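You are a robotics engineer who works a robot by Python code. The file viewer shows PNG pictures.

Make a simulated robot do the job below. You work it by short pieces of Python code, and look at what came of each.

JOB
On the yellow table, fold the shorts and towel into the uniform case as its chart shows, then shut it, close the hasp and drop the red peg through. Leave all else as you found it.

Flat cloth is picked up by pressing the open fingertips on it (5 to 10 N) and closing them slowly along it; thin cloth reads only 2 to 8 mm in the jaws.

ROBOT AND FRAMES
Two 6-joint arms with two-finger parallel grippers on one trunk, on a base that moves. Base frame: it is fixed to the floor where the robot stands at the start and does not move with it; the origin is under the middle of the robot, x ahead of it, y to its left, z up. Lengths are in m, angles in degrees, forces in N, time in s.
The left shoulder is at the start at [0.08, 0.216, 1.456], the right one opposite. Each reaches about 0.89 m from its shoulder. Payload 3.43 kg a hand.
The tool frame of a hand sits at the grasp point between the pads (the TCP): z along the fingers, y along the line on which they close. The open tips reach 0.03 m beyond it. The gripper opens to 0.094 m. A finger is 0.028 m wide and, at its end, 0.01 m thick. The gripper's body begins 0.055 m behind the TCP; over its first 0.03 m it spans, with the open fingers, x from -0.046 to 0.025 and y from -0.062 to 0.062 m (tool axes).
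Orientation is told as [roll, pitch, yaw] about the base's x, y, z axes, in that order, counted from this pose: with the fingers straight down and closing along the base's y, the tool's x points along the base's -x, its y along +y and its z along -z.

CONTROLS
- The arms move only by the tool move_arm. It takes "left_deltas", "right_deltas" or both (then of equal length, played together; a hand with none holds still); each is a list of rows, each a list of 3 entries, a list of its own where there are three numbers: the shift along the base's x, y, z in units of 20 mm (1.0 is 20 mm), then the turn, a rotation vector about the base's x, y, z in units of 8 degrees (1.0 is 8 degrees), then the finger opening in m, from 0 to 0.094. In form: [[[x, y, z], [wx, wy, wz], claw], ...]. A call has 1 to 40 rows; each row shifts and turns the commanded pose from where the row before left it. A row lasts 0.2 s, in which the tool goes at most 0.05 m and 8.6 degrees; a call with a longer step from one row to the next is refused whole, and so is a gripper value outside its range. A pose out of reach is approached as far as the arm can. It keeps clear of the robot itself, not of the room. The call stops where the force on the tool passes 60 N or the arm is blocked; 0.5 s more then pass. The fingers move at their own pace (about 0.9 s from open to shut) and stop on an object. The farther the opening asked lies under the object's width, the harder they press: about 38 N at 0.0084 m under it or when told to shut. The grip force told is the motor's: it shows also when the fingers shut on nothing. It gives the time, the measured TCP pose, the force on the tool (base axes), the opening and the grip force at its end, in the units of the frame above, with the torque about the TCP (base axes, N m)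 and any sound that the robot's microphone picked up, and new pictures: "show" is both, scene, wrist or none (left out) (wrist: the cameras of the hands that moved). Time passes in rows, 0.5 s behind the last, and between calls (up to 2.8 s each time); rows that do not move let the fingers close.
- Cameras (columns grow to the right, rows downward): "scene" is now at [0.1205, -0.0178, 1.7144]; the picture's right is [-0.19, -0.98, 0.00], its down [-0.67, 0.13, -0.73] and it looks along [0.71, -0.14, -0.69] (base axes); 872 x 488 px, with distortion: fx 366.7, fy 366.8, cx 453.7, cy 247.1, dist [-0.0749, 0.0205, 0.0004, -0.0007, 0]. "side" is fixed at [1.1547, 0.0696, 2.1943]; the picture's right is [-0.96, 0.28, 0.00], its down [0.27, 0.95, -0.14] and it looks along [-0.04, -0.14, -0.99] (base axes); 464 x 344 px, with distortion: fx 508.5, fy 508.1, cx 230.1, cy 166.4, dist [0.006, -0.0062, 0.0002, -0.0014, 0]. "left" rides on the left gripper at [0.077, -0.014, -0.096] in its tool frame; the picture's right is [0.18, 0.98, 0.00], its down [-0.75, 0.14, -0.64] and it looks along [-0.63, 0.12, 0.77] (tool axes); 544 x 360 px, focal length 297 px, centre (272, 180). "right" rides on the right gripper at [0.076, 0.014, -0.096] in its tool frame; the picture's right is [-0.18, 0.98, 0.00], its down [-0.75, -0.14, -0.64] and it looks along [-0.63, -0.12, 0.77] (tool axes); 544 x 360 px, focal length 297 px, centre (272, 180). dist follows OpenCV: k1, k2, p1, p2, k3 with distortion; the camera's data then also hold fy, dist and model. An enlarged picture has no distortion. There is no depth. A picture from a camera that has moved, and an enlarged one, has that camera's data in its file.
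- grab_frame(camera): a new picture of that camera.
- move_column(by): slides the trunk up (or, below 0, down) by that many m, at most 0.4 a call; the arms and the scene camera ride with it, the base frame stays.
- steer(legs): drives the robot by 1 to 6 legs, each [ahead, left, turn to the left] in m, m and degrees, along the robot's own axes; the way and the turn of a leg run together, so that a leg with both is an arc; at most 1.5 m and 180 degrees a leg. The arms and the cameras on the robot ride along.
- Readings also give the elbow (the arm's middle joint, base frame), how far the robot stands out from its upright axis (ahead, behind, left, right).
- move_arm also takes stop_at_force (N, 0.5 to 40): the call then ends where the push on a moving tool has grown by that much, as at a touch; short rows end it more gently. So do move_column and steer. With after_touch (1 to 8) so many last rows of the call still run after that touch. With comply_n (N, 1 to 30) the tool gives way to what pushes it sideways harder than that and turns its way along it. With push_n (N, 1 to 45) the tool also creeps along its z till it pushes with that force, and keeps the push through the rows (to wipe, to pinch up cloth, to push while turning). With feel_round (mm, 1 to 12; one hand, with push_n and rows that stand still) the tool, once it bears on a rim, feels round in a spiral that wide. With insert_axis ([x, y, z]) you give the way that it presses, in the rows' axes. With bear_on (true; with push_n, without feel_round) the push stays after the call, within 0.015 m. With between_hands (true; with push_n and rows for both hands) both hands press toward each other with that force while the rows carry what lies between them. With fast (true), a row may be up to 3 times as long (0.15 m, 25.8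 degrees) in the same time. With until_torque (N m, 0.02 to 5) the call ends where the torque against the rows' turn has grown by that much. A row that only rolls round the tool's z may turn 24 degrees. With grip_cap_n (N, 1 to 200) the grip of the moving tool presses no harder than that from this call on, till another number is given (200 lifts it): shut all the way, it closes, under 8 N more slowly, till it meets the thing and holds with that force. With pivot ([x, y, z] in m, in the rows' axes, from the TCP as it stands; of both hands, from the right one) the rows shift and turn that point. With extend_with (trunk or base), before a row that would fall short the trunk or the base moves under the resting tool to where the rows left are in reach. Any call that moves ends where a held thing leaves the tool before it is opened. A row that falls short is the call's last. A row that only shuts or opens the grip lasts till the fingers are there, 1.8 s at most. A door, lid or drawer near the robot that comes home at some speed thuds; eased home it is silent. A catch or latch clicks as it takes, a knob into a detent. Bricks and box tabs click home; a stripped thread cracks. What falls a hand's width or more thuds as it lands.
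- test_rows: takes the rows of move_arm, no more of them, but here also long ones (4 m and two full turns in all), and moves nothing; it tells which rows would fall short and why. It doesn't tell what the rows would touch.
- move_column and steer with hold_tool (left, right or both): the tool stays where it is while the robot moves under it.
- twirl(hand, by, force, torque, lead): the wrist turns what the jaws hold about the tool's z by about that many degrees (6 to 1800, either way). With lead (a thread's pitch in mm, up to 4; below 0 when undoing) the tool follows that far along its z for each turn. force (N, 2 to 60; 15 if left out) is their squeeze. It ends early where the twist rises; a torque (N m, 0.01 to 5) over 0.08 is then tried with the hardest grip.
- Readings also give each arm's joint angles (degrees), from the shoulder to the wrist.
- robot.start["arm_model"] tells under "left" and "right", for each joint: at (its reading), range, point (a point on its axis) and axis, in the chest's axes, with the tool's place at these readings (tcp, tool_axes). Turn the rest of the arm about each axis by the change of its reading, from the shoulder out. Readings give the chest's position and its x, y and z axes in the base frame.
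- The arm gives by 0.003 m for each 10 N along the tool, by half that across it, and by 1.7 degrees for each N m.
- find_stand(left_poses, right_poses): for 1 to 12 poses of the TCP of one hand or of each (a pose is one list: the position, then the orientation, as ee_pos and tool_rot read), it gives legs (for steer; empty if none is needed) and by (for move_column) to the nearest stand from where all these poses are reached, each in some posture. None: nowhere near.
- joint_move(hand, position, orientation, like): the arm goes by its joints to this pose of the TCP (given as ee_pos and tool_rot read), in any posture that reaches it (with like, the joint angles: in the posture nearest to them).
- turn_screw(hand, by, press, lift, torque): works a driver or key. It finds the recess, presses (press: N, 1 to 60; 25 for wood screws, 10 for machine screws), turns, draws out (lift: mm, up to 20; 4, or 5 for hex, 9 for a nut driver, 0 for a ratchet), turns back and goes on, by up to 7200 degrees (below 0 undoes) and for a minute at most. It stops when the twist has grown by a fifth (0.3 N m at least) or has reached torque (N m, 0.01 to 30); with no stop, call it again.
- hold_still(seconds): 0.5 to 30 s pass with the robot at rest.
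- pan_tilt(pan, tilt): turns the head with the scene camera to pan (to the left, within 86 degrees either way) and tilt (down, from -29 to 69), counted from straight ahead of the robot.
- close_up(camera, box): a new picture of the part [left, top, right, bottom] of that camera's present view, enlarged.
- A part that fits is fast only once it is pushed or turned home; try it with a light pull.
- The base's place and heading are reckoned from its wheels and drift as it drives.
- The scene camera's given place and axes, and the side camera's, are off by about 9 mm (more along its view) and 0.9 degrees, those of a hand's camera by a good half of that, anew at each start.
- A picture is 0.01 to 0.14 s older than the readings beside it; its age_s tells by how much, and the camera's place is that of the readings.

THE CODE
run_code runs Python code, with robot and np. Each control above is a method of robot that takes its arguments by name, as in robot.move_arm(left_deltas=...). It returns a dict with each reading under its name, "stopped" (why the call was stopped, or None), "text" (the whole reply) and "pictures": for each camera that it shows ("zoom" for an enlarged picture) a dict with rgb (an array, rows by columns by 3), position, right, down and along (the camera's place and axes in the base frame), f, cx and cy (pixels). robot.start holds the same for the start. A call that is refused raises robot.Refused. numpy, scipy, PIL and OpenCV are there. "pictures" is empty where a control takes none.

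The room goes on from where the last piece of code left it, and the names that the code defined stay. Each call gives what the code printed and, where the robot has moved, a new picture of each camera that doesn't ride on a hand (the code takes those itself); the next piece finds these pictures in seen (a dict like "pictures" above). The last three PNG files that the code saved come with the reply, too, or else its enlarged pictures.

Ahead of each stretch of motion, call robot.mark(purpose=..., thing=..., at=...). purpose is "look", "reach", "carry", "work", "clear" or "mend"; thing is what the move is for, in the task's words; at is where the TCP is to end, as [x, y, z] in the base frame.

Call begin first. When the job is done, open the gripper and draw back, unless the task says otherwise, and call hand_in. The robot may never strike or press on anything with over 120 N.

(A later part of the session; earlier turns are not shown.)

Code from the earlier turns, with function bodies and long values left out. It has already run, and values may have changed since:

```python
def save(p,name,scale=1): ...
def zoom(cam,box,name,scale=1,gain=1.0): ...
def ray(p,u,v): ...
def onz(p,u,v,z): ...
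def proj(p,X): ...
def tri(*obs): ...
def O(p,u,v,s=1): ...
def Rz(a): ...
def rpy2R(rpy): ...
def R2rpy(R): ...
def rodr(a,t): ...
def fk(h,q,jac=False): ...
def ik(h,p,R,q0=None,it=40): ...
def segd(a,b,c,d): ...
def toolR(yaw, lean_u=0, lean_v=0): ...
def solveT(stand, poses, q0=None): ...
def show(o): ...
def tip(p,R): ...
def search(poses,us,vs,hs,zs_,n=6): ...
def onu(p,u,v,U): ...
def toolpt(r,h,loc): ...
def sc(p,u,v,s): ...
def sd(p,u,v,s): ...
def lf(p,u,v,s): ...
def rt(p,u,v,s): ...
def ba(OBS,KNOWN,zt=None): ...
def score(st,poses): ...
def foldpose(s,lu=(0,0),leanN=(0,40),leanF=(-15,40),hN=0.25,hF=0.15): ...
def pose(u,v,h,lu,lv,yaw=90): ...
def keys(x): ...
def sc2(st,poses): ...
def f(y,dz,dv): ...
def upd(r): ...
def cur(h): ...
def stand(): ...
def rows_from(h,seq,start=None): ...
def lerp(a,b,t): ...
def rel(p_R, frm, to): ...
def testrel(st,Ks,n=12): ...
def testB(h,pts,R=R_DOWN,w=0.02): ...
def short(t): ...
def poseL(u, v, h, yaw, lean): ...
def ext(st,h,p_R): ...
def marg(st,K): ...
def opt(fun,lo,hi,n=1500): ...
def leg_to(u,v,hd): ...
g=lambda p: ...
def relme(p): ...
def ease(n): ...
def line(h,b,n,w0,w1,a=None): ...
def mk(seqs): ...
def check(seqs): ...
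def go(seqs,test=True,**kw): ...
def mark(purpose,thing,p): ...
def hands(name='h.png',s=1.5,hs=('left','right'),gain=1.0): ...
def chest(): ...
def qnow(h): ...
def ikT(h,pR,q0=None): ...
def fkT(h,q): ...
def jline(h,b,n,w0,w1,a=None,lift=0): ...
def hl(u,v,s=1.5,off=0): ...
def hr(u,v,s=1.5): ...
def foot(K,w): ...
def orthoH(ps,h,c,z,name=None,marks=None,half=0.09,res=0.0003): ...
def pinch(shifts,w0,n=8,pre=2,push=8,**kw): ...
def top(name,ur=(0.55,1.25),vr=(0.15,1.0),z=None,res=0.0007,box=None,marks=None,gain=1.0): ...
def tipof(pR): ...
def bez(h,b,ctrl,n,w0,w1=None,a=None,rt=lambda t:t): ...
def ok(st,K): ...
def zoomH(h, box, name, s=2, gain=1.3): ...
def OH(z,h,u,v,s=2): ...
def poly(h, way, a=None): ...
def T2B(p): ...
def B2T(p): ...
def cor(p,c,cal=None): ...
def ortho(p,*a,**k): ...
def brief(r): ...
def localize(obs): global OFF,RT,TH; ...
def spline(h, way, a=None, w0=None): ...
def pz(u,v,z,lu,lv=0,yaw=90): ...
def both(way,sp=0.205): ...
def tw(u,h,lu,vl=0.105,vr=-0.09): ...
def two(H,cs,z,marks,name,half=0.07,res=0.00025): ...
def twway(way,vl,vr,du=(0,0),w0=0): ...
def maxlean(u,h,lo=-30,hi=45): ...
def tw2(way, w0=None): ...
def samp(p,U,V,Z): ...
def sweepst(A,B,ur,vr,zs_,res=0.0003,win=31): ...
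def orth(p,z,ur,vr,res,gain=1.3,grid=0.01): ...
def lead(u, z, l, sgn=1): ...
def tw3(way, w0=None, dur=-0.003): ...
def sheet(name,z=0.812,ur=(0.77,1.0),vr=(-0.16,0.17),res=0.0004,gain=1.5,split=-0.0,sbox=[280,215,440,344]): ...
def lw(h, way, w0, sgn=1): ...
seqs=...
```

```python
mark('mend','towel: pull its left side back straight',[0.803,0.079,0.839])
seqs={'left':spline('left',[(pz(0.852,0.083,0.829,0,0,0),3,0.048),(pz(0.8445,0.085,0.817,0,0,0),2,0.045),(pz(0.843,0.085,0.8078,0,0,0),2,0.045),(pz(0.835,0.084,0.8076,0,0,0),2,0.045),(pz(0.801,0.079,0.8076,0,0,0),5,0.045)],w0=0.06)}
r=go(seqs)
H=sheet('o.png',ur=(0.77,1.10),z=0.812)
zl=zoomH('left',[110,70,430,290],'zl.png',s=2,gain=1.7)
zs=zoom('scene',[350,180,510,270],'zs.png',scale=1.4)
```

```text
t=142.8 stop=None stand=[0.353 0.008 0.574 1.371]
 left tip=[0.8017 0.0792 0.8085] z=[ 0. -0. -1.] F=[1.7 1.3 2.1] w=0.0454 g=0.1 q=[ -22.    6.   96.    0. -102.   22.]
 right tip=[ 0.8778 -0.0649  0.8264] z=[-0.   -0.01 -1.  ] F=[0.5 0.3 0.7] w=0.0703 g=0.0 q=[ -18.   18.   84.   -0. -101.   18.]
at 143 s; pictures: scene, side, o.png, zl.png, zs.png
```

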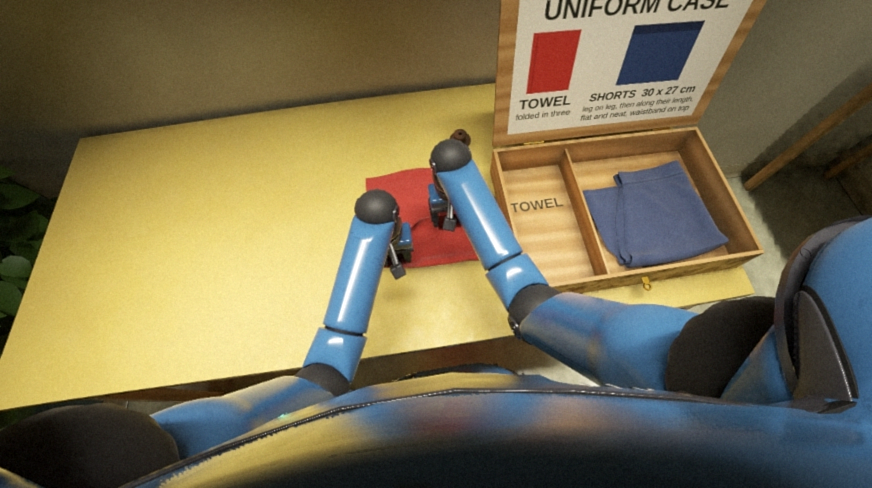

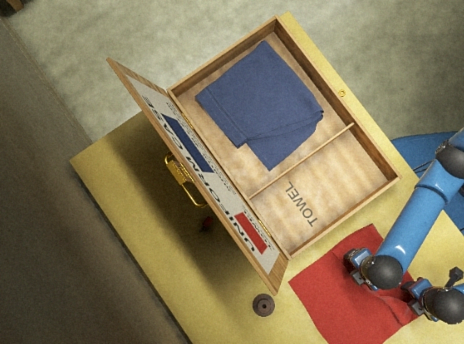

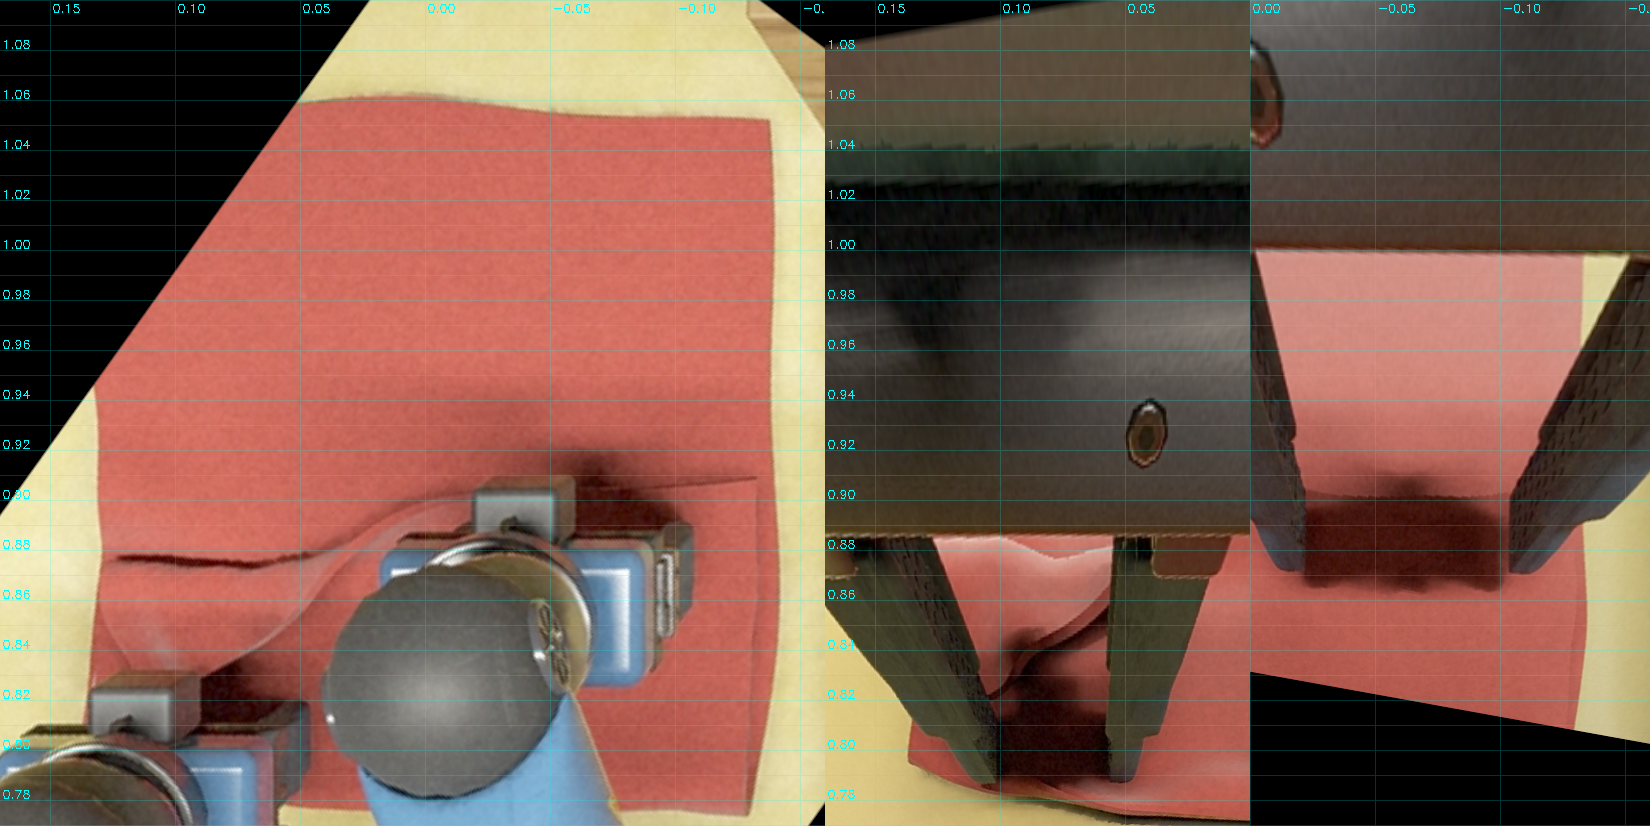

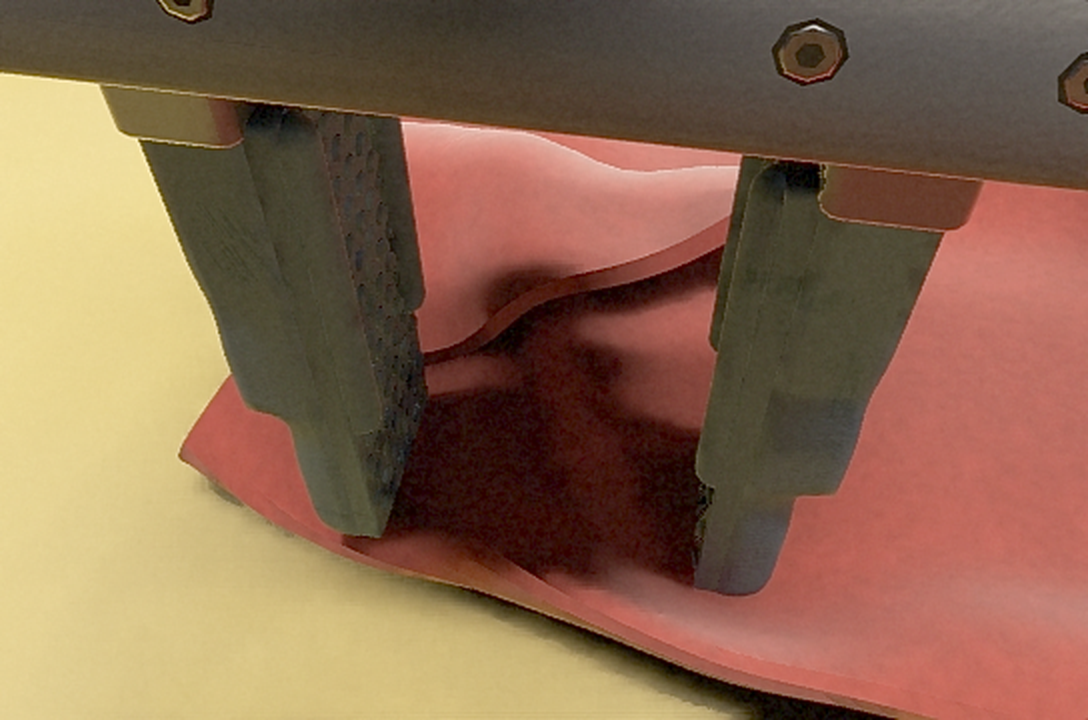

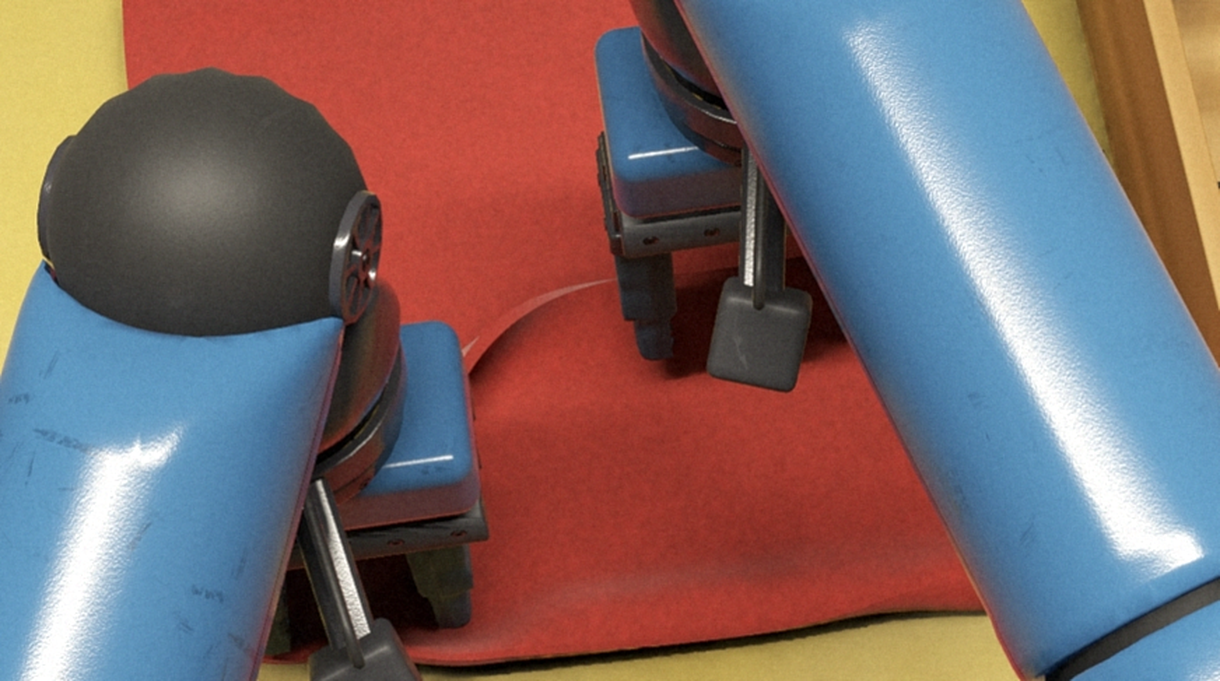

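```python
mark('mend','towel: turn the left corner over flat',[0.91,0.09,0.858])
seqs={'left':lw('left',[(0.8155,0.8135,0,0.075,2,0.032),(0.821,0.8145,0,0.071,2,0.02),(0.830,0.816,0,0.071,2,0.02),(0.841,0.825,-3,0.071,2,0.02),(0.859,0.837,-7,0.073,3,0.02),(0.882,0.839,-10,0.08,3,0.022)],0.045)}
r=go(seqs)
H=sheet('o.png',ur=(0.77,1.10),z=0.812)
zl=zoomH('left',[110,110,430,330],'zl.png',s=2,gain=1.7)
zs=zoom('scene',[350,180,510,270],'zs.png',scale=1.4)
```

```text
t=146.2 stop=None stand=[0.353 0.008 0.574 1.371]
 left tip=[0.8685 0.0801 0.8354] z=[ 0.17  0.   -0.99] F=[-1.3  0.4  2.7] w=0.0205 g=0.0 q=[-21.  11.  94.  -4. -96.  20.]
 right tip=[ 0.8781 -0.0649  0.8262] z=[-0.   -0.01 -1.  ] F=[0.5 0.3 0.5] w=0.0703 g=0.0 q=[ -18.   18.   84.   -0. -101.   18.]
at 146 s; pictures: scene, side, o.png, zl.png, zs.png
```

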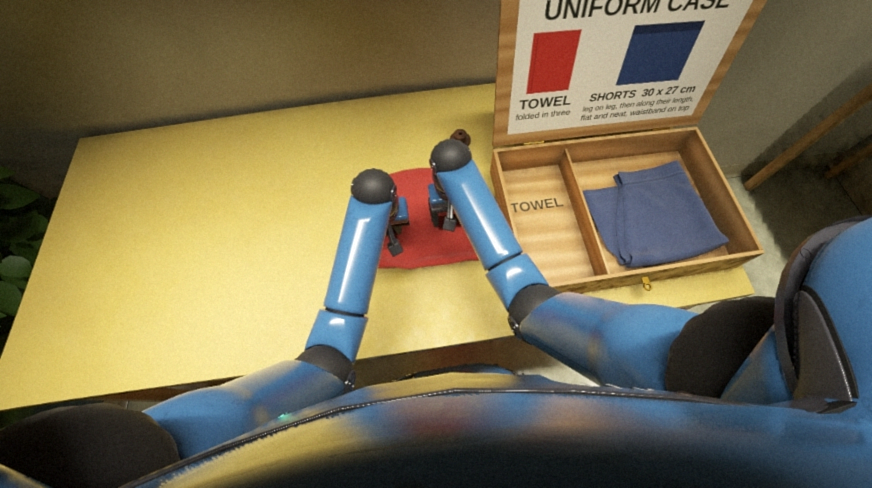

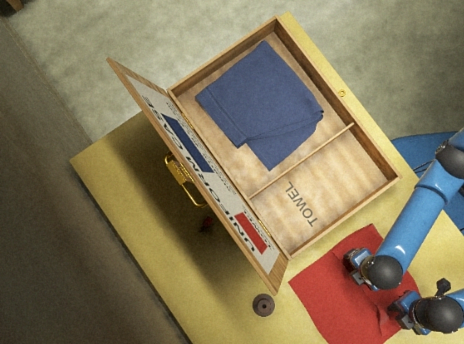

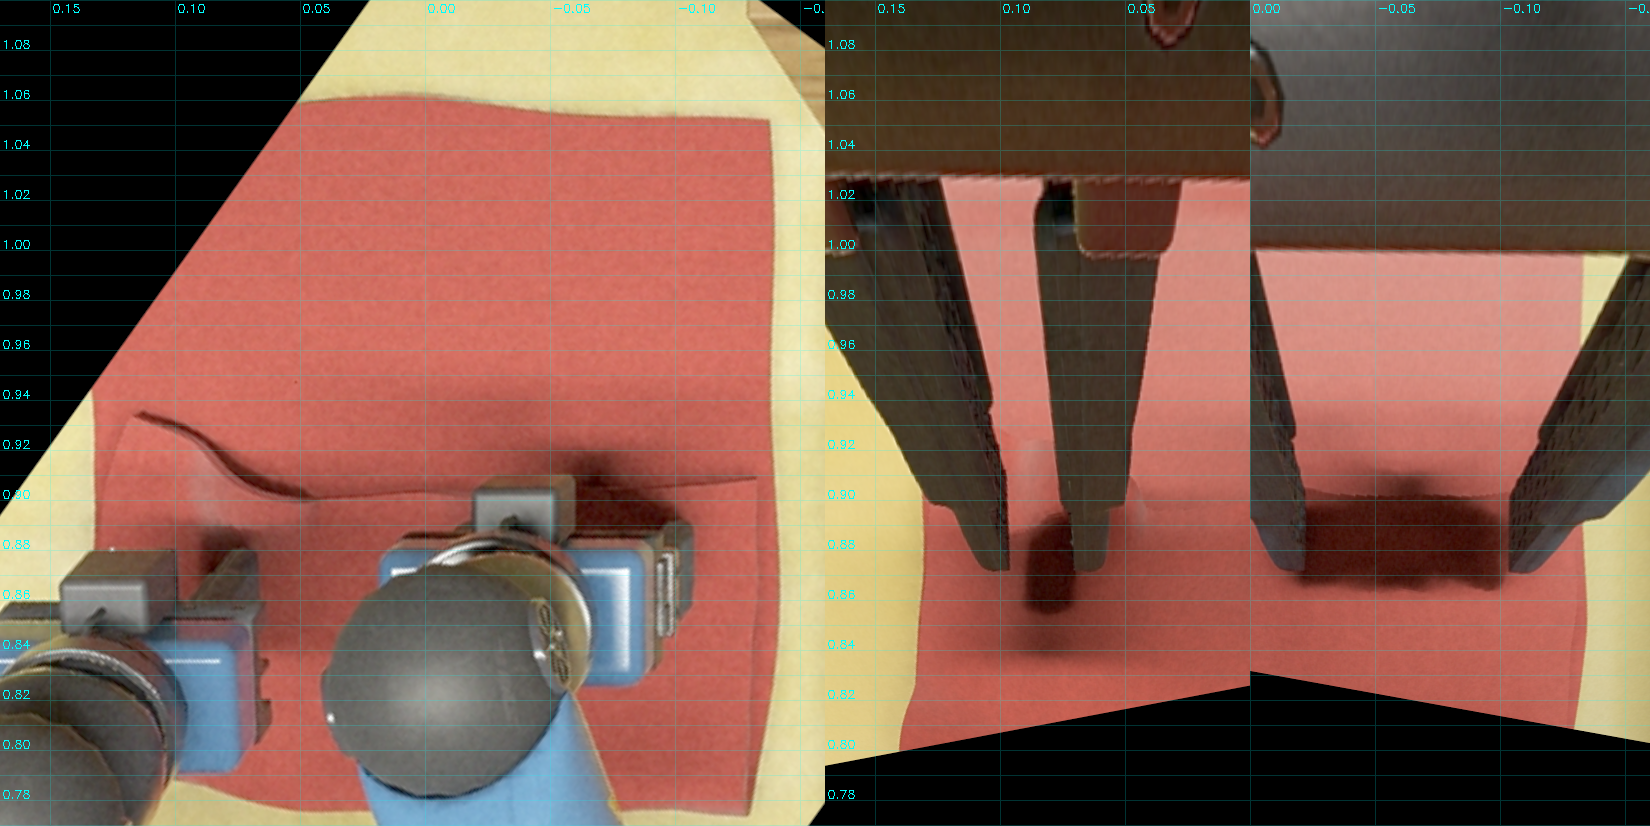

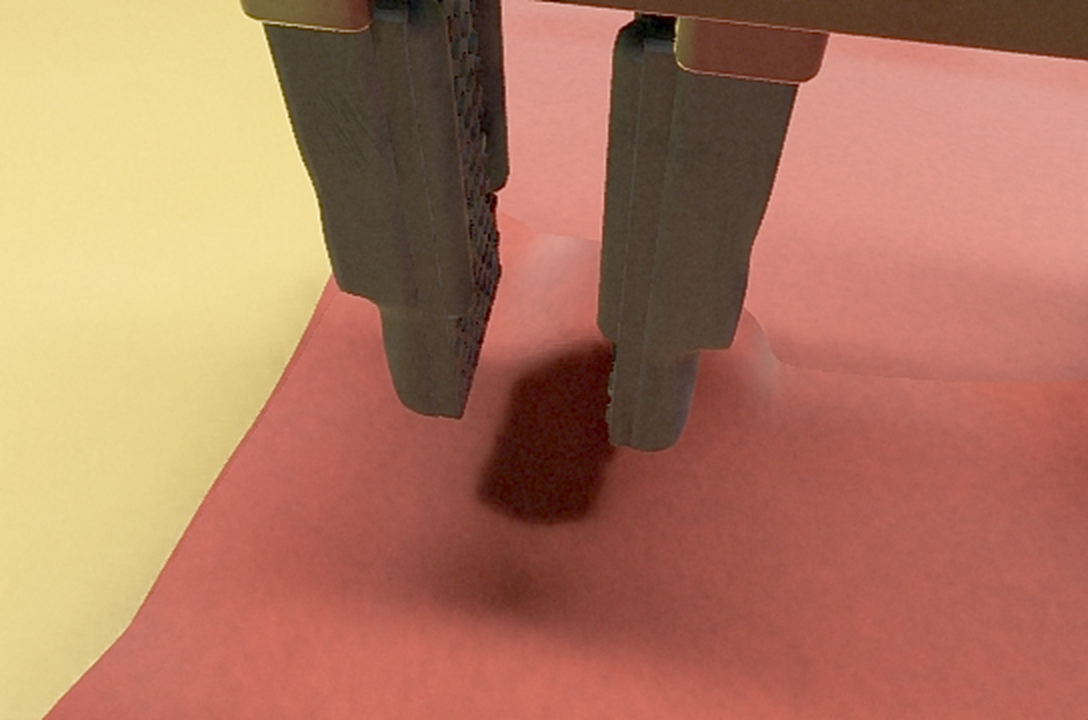

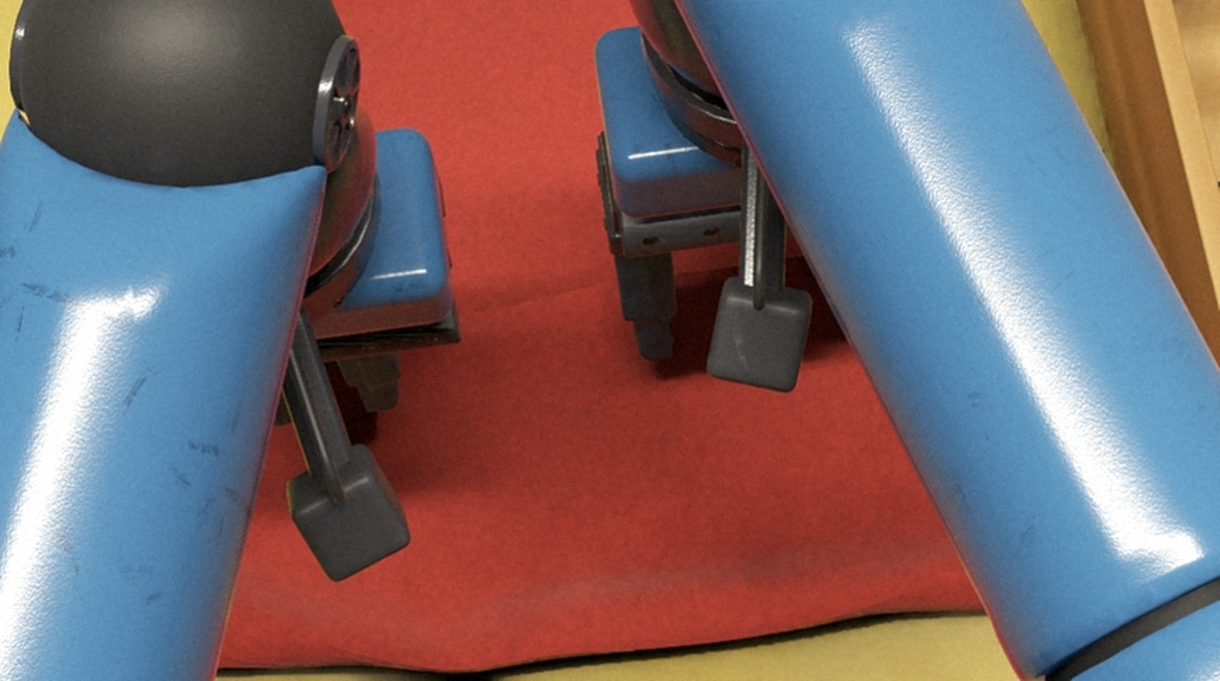

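```python
S=cor(seen['scene'],'scene')
print('far left corner',np.round(B2T(onz(S,366,178,0.802)),4))
me=stand()
for u,h,l in [(1.046,0.008,-12),(1.05,0.008,-14),(1.03,0.04,-15),(0.98,0.085,-22),(0.93,0.115,-32),(0.88,0.09,-48),(0.84,0.055,-60),(0.82,0.055,-60),(0.80,0.06,-55)]:
    K={'left':pose(u,0.09,h,l,0,0),'right':pose(u,-0.085,h,l,0,0)}
    m=marg(me,K);cam=K['left'][0]+K['left'][1]@np.array([0.077,-0.014,-0.096])
    print(u,h,l,round(m[0],3),np.round(ikT('left',K['left'])[0]),np.round(cam,3))
```

```text
far left corner [1.0476 0.1413 0.802 ]
1.046 0.008 -12 0.388 [-14.  43.  37.  -3. -68.  14.] [0.944 0.076 0.913]
1.05 0.008 -14 0.51 [-14.  42.  39.  -4. -67.  15.] [0.945 0.076 0.91 ]
1.03 0.04 -15 2.286 [-15.  34.  58.  -4. -77.  14.] [0.923 0.076 0.94 ]
0.98 0.085 -22 2.995 [-17.  21.  86.  -6. -86.  16.] [0.861 0.076 0.971]
0.93 0.115 -32 2.995 [-20.   8. 105. -10. -84.  18.] [0.798 0.076 0.979]
0.88 0.09 -48 2.996 [-27.  -8. 112. -22. -61.  30.] [0.735 0.076 0.915]
0.84 0.055 -60 2.997 [-34. -18. 106. -45. -43.  54.] [0.692 0.076 0.849]
0.82 0.055 -60 2.996 [-37. -20. 108. -47. -45.  58.] [0.672 0.076 0.849]
0.8 0.06 -55 2.996 [-38. -22. 113. -40. -51.  52.] [0.653 0.076 0.867]
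at 146 s; pictures: none, as the robot has not moved
```

```python
mark('reach','towel: far corners',[1.034,0.107,0.835])
seqs={'left':spline('left',[(pz(0.96,0.095,0.848,-11,0,0),5,0.035),(pz(1.035,0.107,0.826,-11,0,0),6,0.042)],w0=0.022),
      'right':spline('right',[(pz(0.96,-0.086,0.845,-7,0,0),5,0.055),(pz(1.039,-0.104,0.826,-11,0,0),6,0.042)],w0=0.07)}
r=go(seqs)
H=sheet('o.png',ur=(0.86,1.10),z=0.803)
H=hands('h.png',gain=1.3)
zp=top('top.png',ur=(0.72,1.12),vr=(-0.2,0.2),z=0.806,res=0.0005)
```

```text
t=148.9 stop=None stand=[0.353 0.008 0.574 1.371]
 left tip=[1.0348 0.1067 0.8271] z=[ 0.19 -0.   -0.98] F=[-0.2 -0.   1.6] w=0.0406 g=0.0 q=[-12.  38.  50.  -2. -77.  12.]
 right tip=[ 1.0388 -0.1039  0.8261] z=[ 0.19  0.   -0.98] F=[-1.3 -0.2 -0.5] w=0.0422 g=0.0 q=[-10.  38.  50.  -2. -77.  11.]
at 149 s; pictures: scene, side, o.png, h.png, top.png
```

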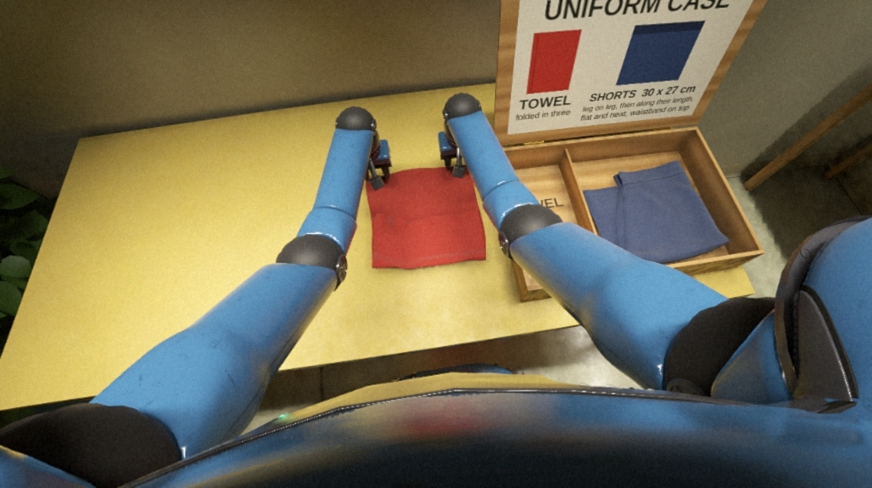

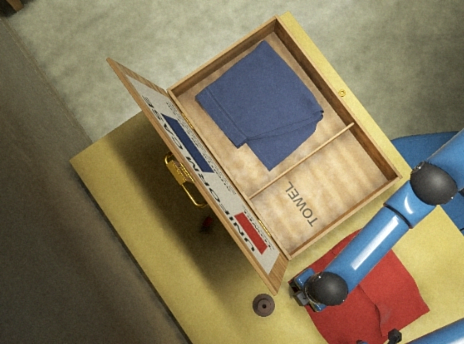

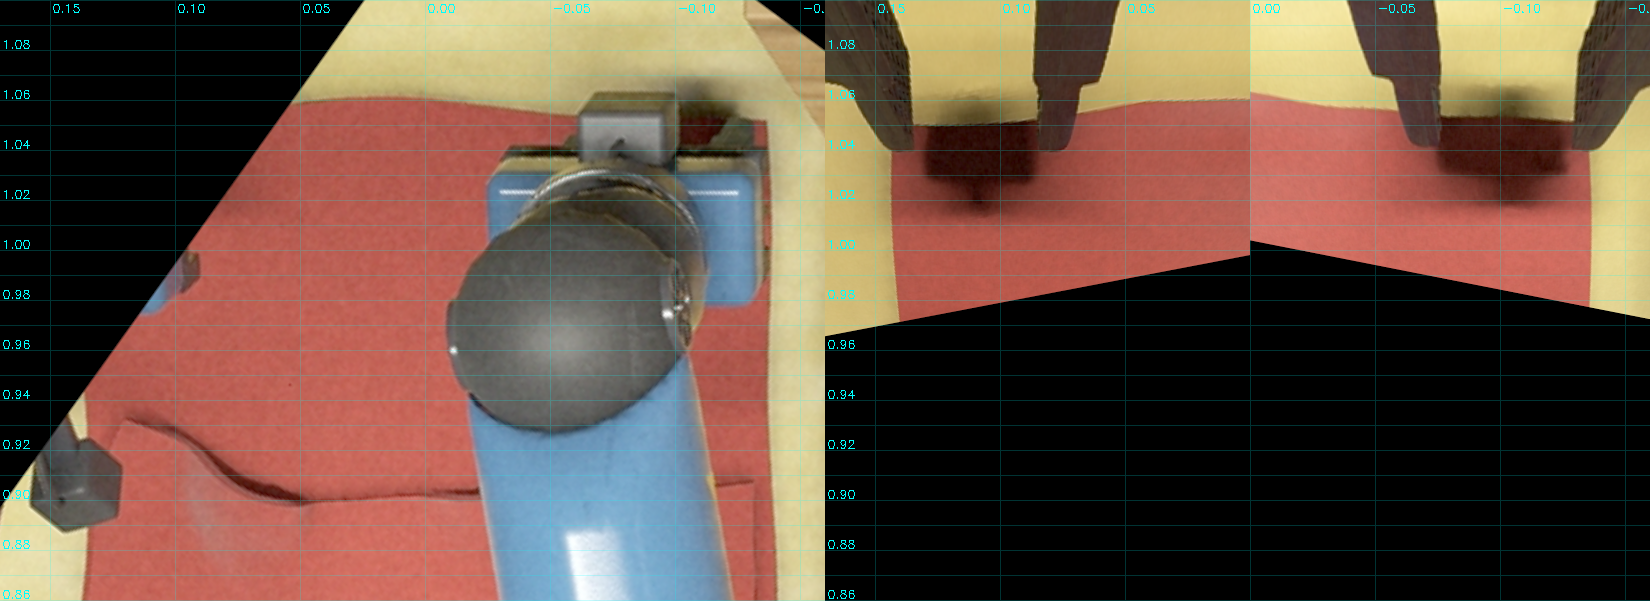

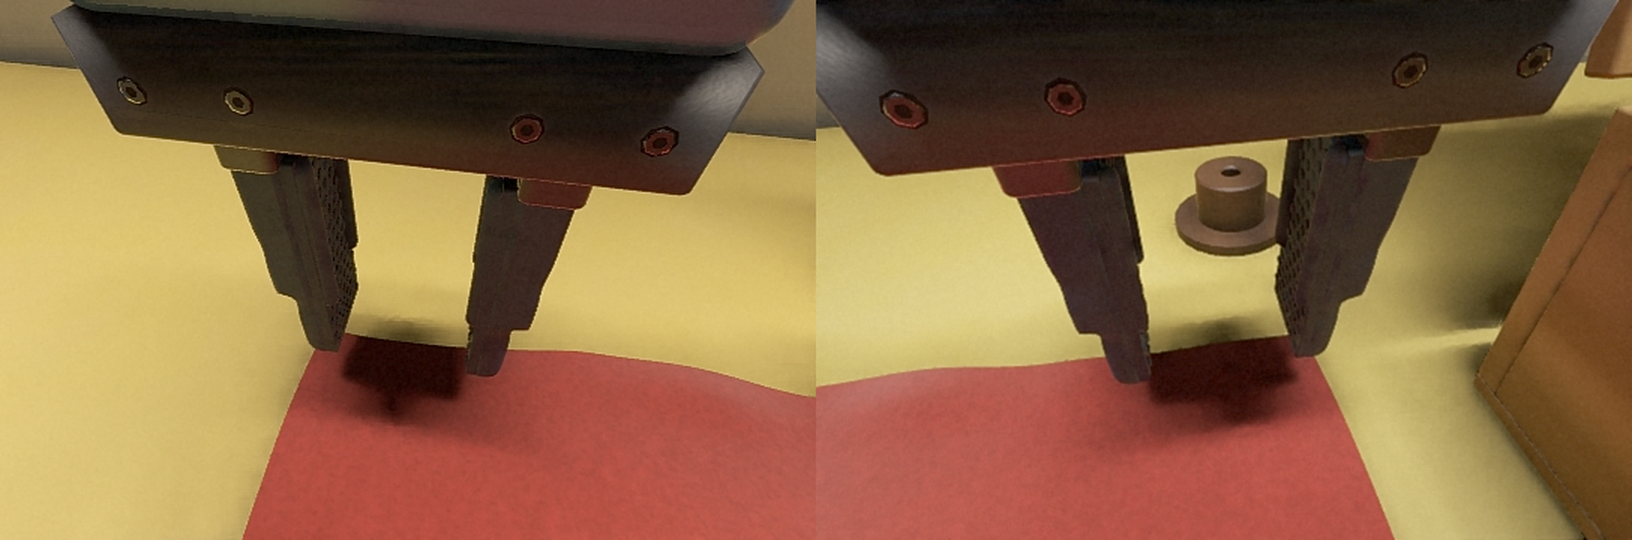

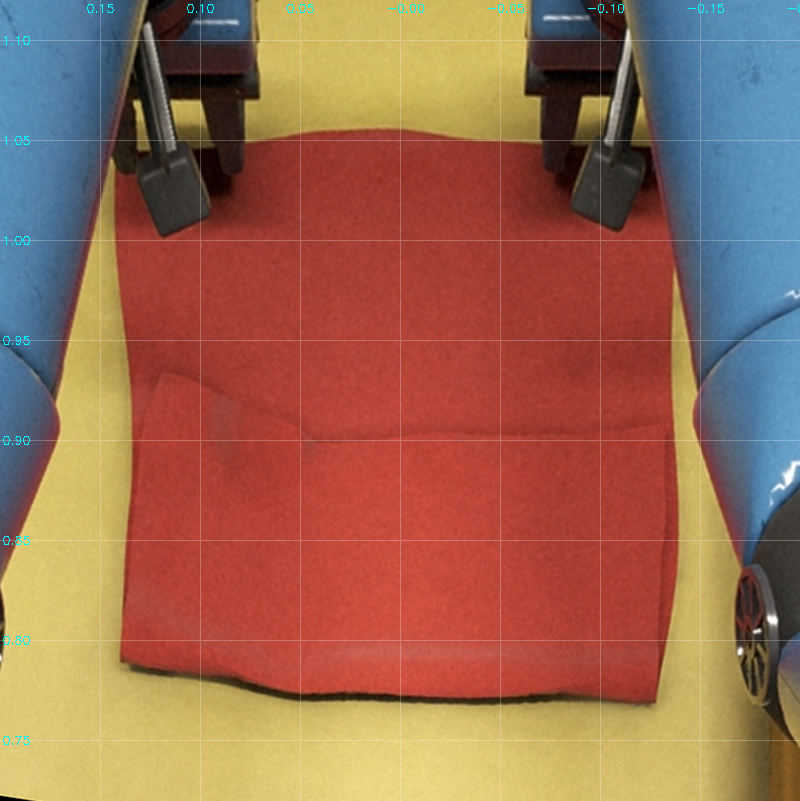

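```python
seqs={'left':line('left',pz(1.041,0.108,0.8045,-11,0,0),6,0.04,0.04),'right':line('right',pz(1.043,-0.102,0.8045,-11,0,0),6,0.04,0.04)}
r=go(seqs)
H=hands('h.png',gain=1.5)
```

```text
t=150.6 stop=None stand=[0.353 0.008 0.574 1.371]
 left tip=[1.0406 0.1078 0.8056] z=[ 0.19 -0.   -0.98] F=[-1.7  1.1  5.4] w=0.0406 g=0.2 q=[-12.  41.  40.  -2. -70.  12.]
 right tip=[ 1.0436 -0.1024  0.8065] z=[ 0.19  0.   -0.98] F=[-2.5 -1.   5.4] w=0.0394 g=0.2 q=[-10.  40.  42.  -2. -71.  11.]
at 151 s; pictures: scene, side, h.png
```

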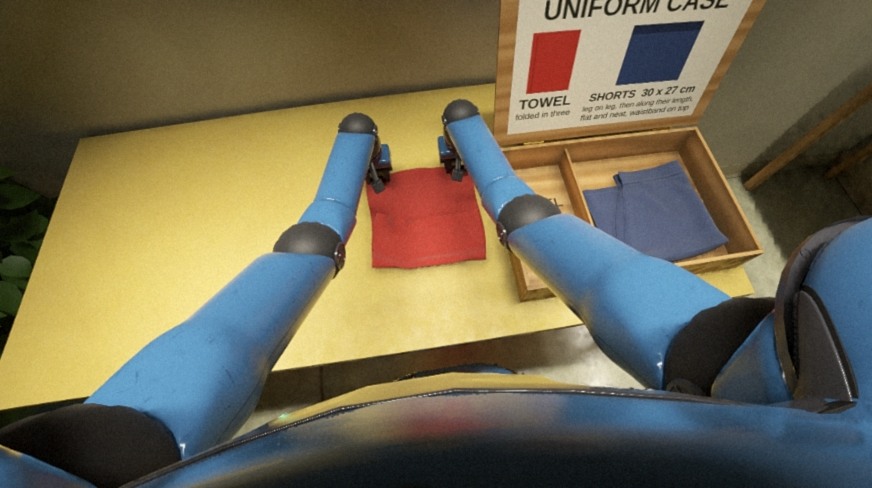

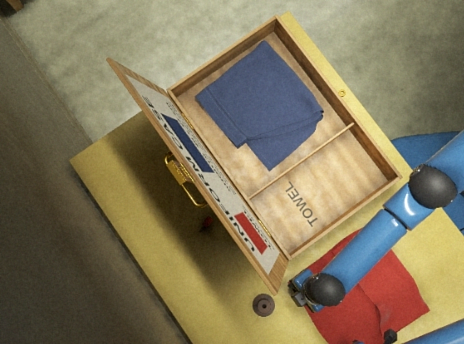

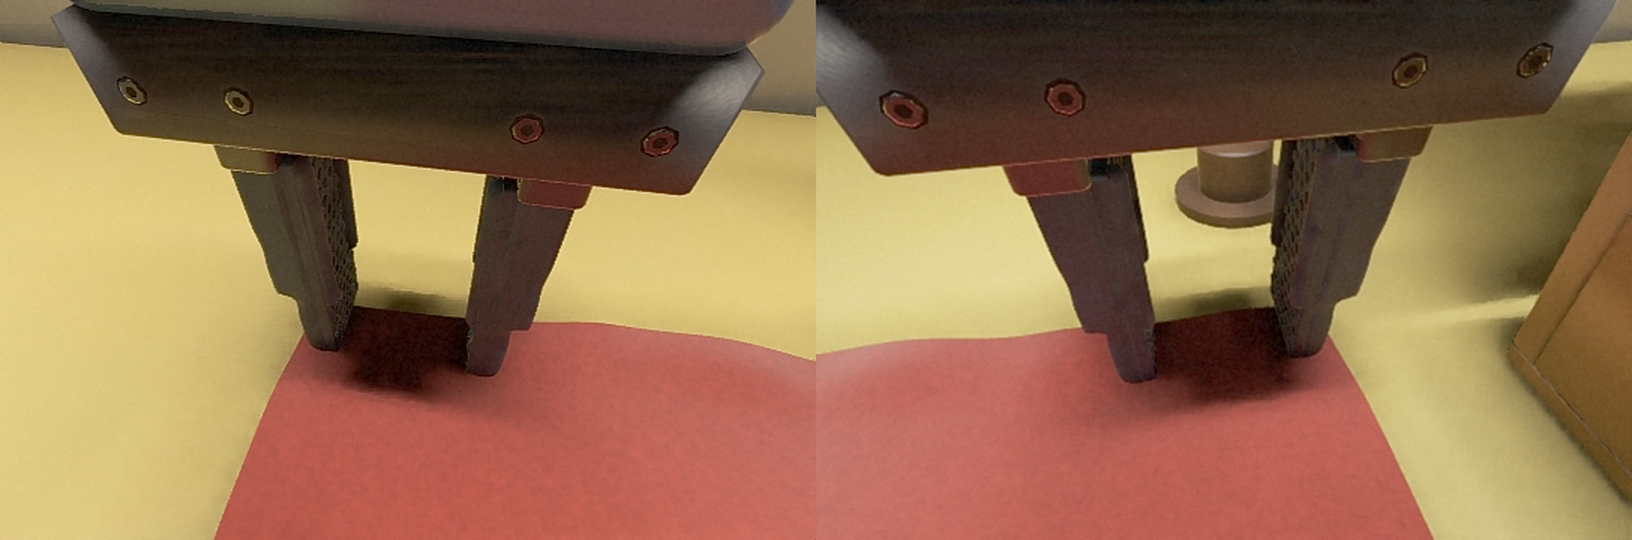

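```python
mark('work','towel: pinch the far corners',[1.035,0.093,0.835])
r=pinch({'left':[0,-0.015,0],'right':[0,0.015,0]},0.04,n=6,pre=2,push=8)
H=hands('h.png',gain=1.6)
```

```text
t=153.2 stop=None stand=[0.353 0.008 0.574 1.371]
 left tip=[1.0415 0.0922 0.8058] z=[ 0.2   0.   -0.98] F=[-0.2  1.7  7.6] w=0.0038 g=37.9 q=[-14.  42.  37.  -3. -69.  14.]
 right tip=[ 1.0439 -0.0868  0.8066] z=[ 0.2   0.   -0.98] F=[-1.8 -0.1  8. ] w=0.0041 g=37.7 q=[-12.  41.  40.  -2. -70.  12.] {'left_mean force': [-1.36, 1.85, 7.89], 'right_mean force': [-0.93, -0.74, 7.23]}
at 153 s; pictures: scene, side, h.png
```

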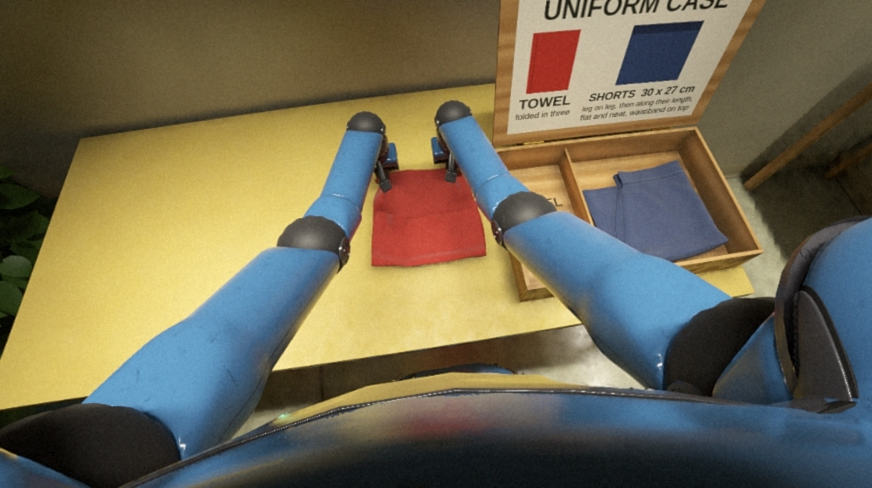

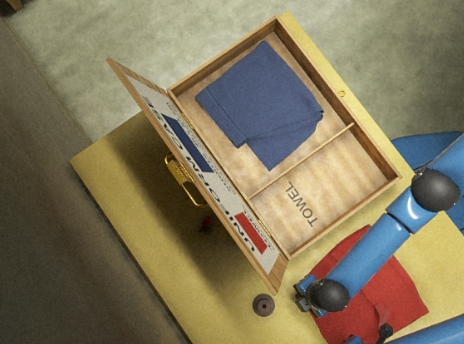

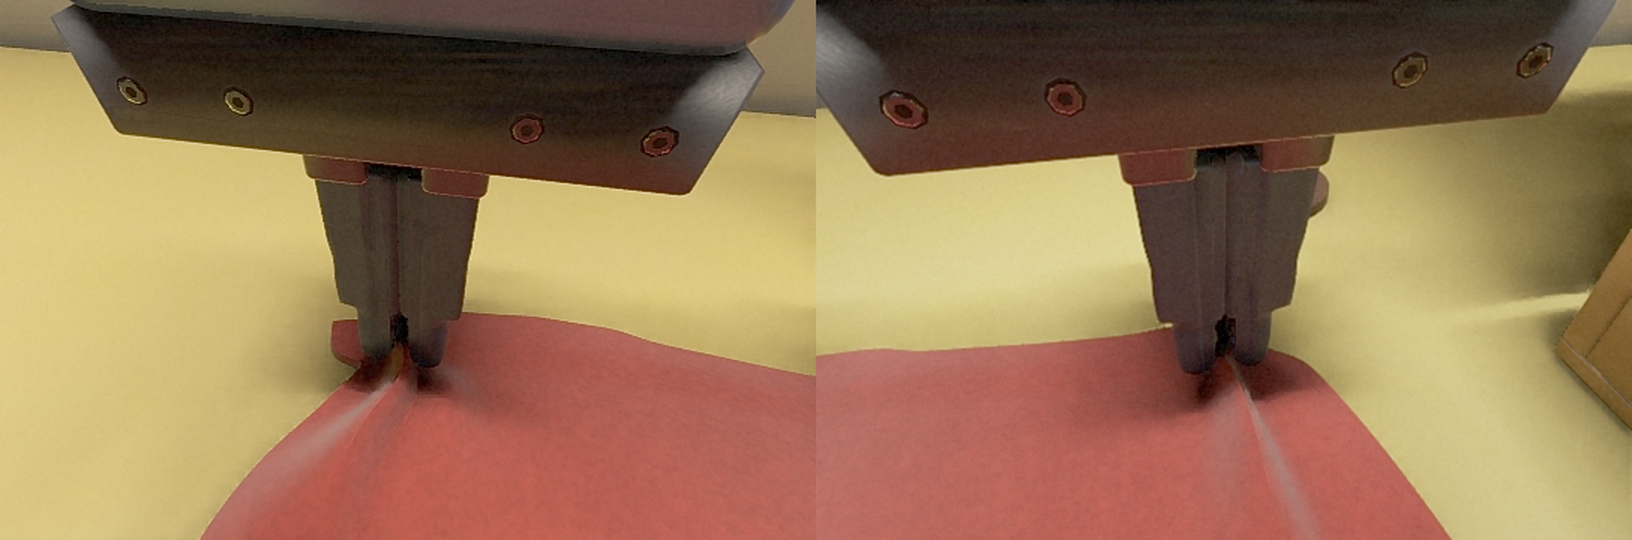

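```python
mark('work','towel: fold the far third over',[0.82,0.092,0.88])
way=[(1.018,0.828,-14,3),(0.992,0.862,-21,3),(0.96,0.890,-29,3),(0.922,0.902,-38,3),(0.882,0.888,-48,3),(0.842,0.856,-58,5)]
seqs={'left':lw('left',[(u+0.003,z,l,0.092,n,0) for u,z,l,n in way],0,sgn=-1),'right':lw('right',[(u,z,l,-0.087,n,0) for u,z,l,n in way],0,sgn=-1)}
for h in seqs:
    q,_=ikT(h,seqs[h][-1][:2]);print(h,np.round(q))
o=solveT(stand(),{h:seqs[h][-1][:2] for h in seqs});print({h:np.round(o[h]['el'],3) for h in seqs})
print(check(seqs))
```

```text
left [-31. -16. 109. -37. -46.  46.]
right [-29. -17. 110. -36. -44.  44.]
{'left': array([0.379, 0.255, 1.012]), 'right': array([ 0.371, -0.242,  1.014])}
True
at 153 s; pictures: scene, side
```

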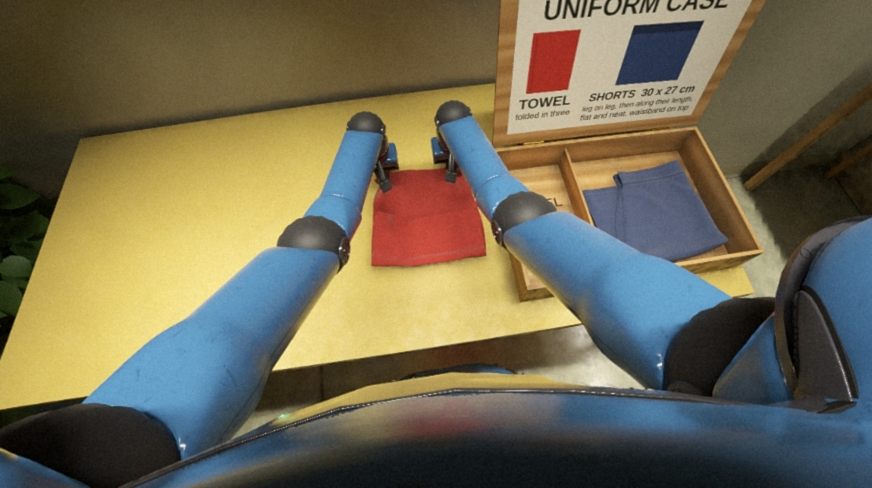

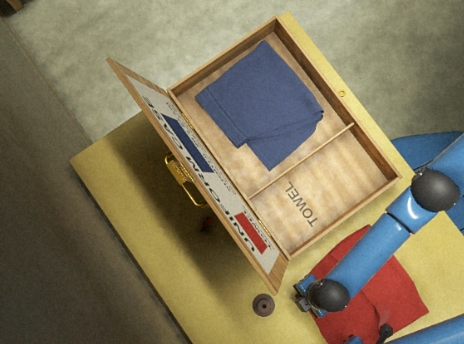

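```python
r=go(seqs)
H=hands('h.png',gain=1.6)
zs=zoom('scene',[350,180,510,270],'zs.png',scale=1.4)
zd=robot.close_up(camera='side',box=[280,215,440,344])['pictures']['zoom']
save(orth(cor(zd,'side'),0.81,(0.74,1.0),(-0.17,0.17),0.0004,1.4),'o.png',1.3)
```

```text
t=157.8 stop=None stand=[0.353 0.008 0.574 1.371]
 left tip=[0.8525 0.0925 0.8631] z=[ 0.85 -0.   -0.53] F=[ 0.5 -0.3  1.5] w=0.0038 g=38.3 q=[-32. -16. 108. -38. -45.  46.]
 right tip=[ 0.8488 -0.0865  0.8624] z=[ 0.85 -0.   -0.53] F=[-0.9  1.4  1.8] w=0.0038 g=37.8 q=[-29. -18. 110. -37. -44.  45.]
at 158 s; pictures: scene, side, h.png, zs.png, o.png
```

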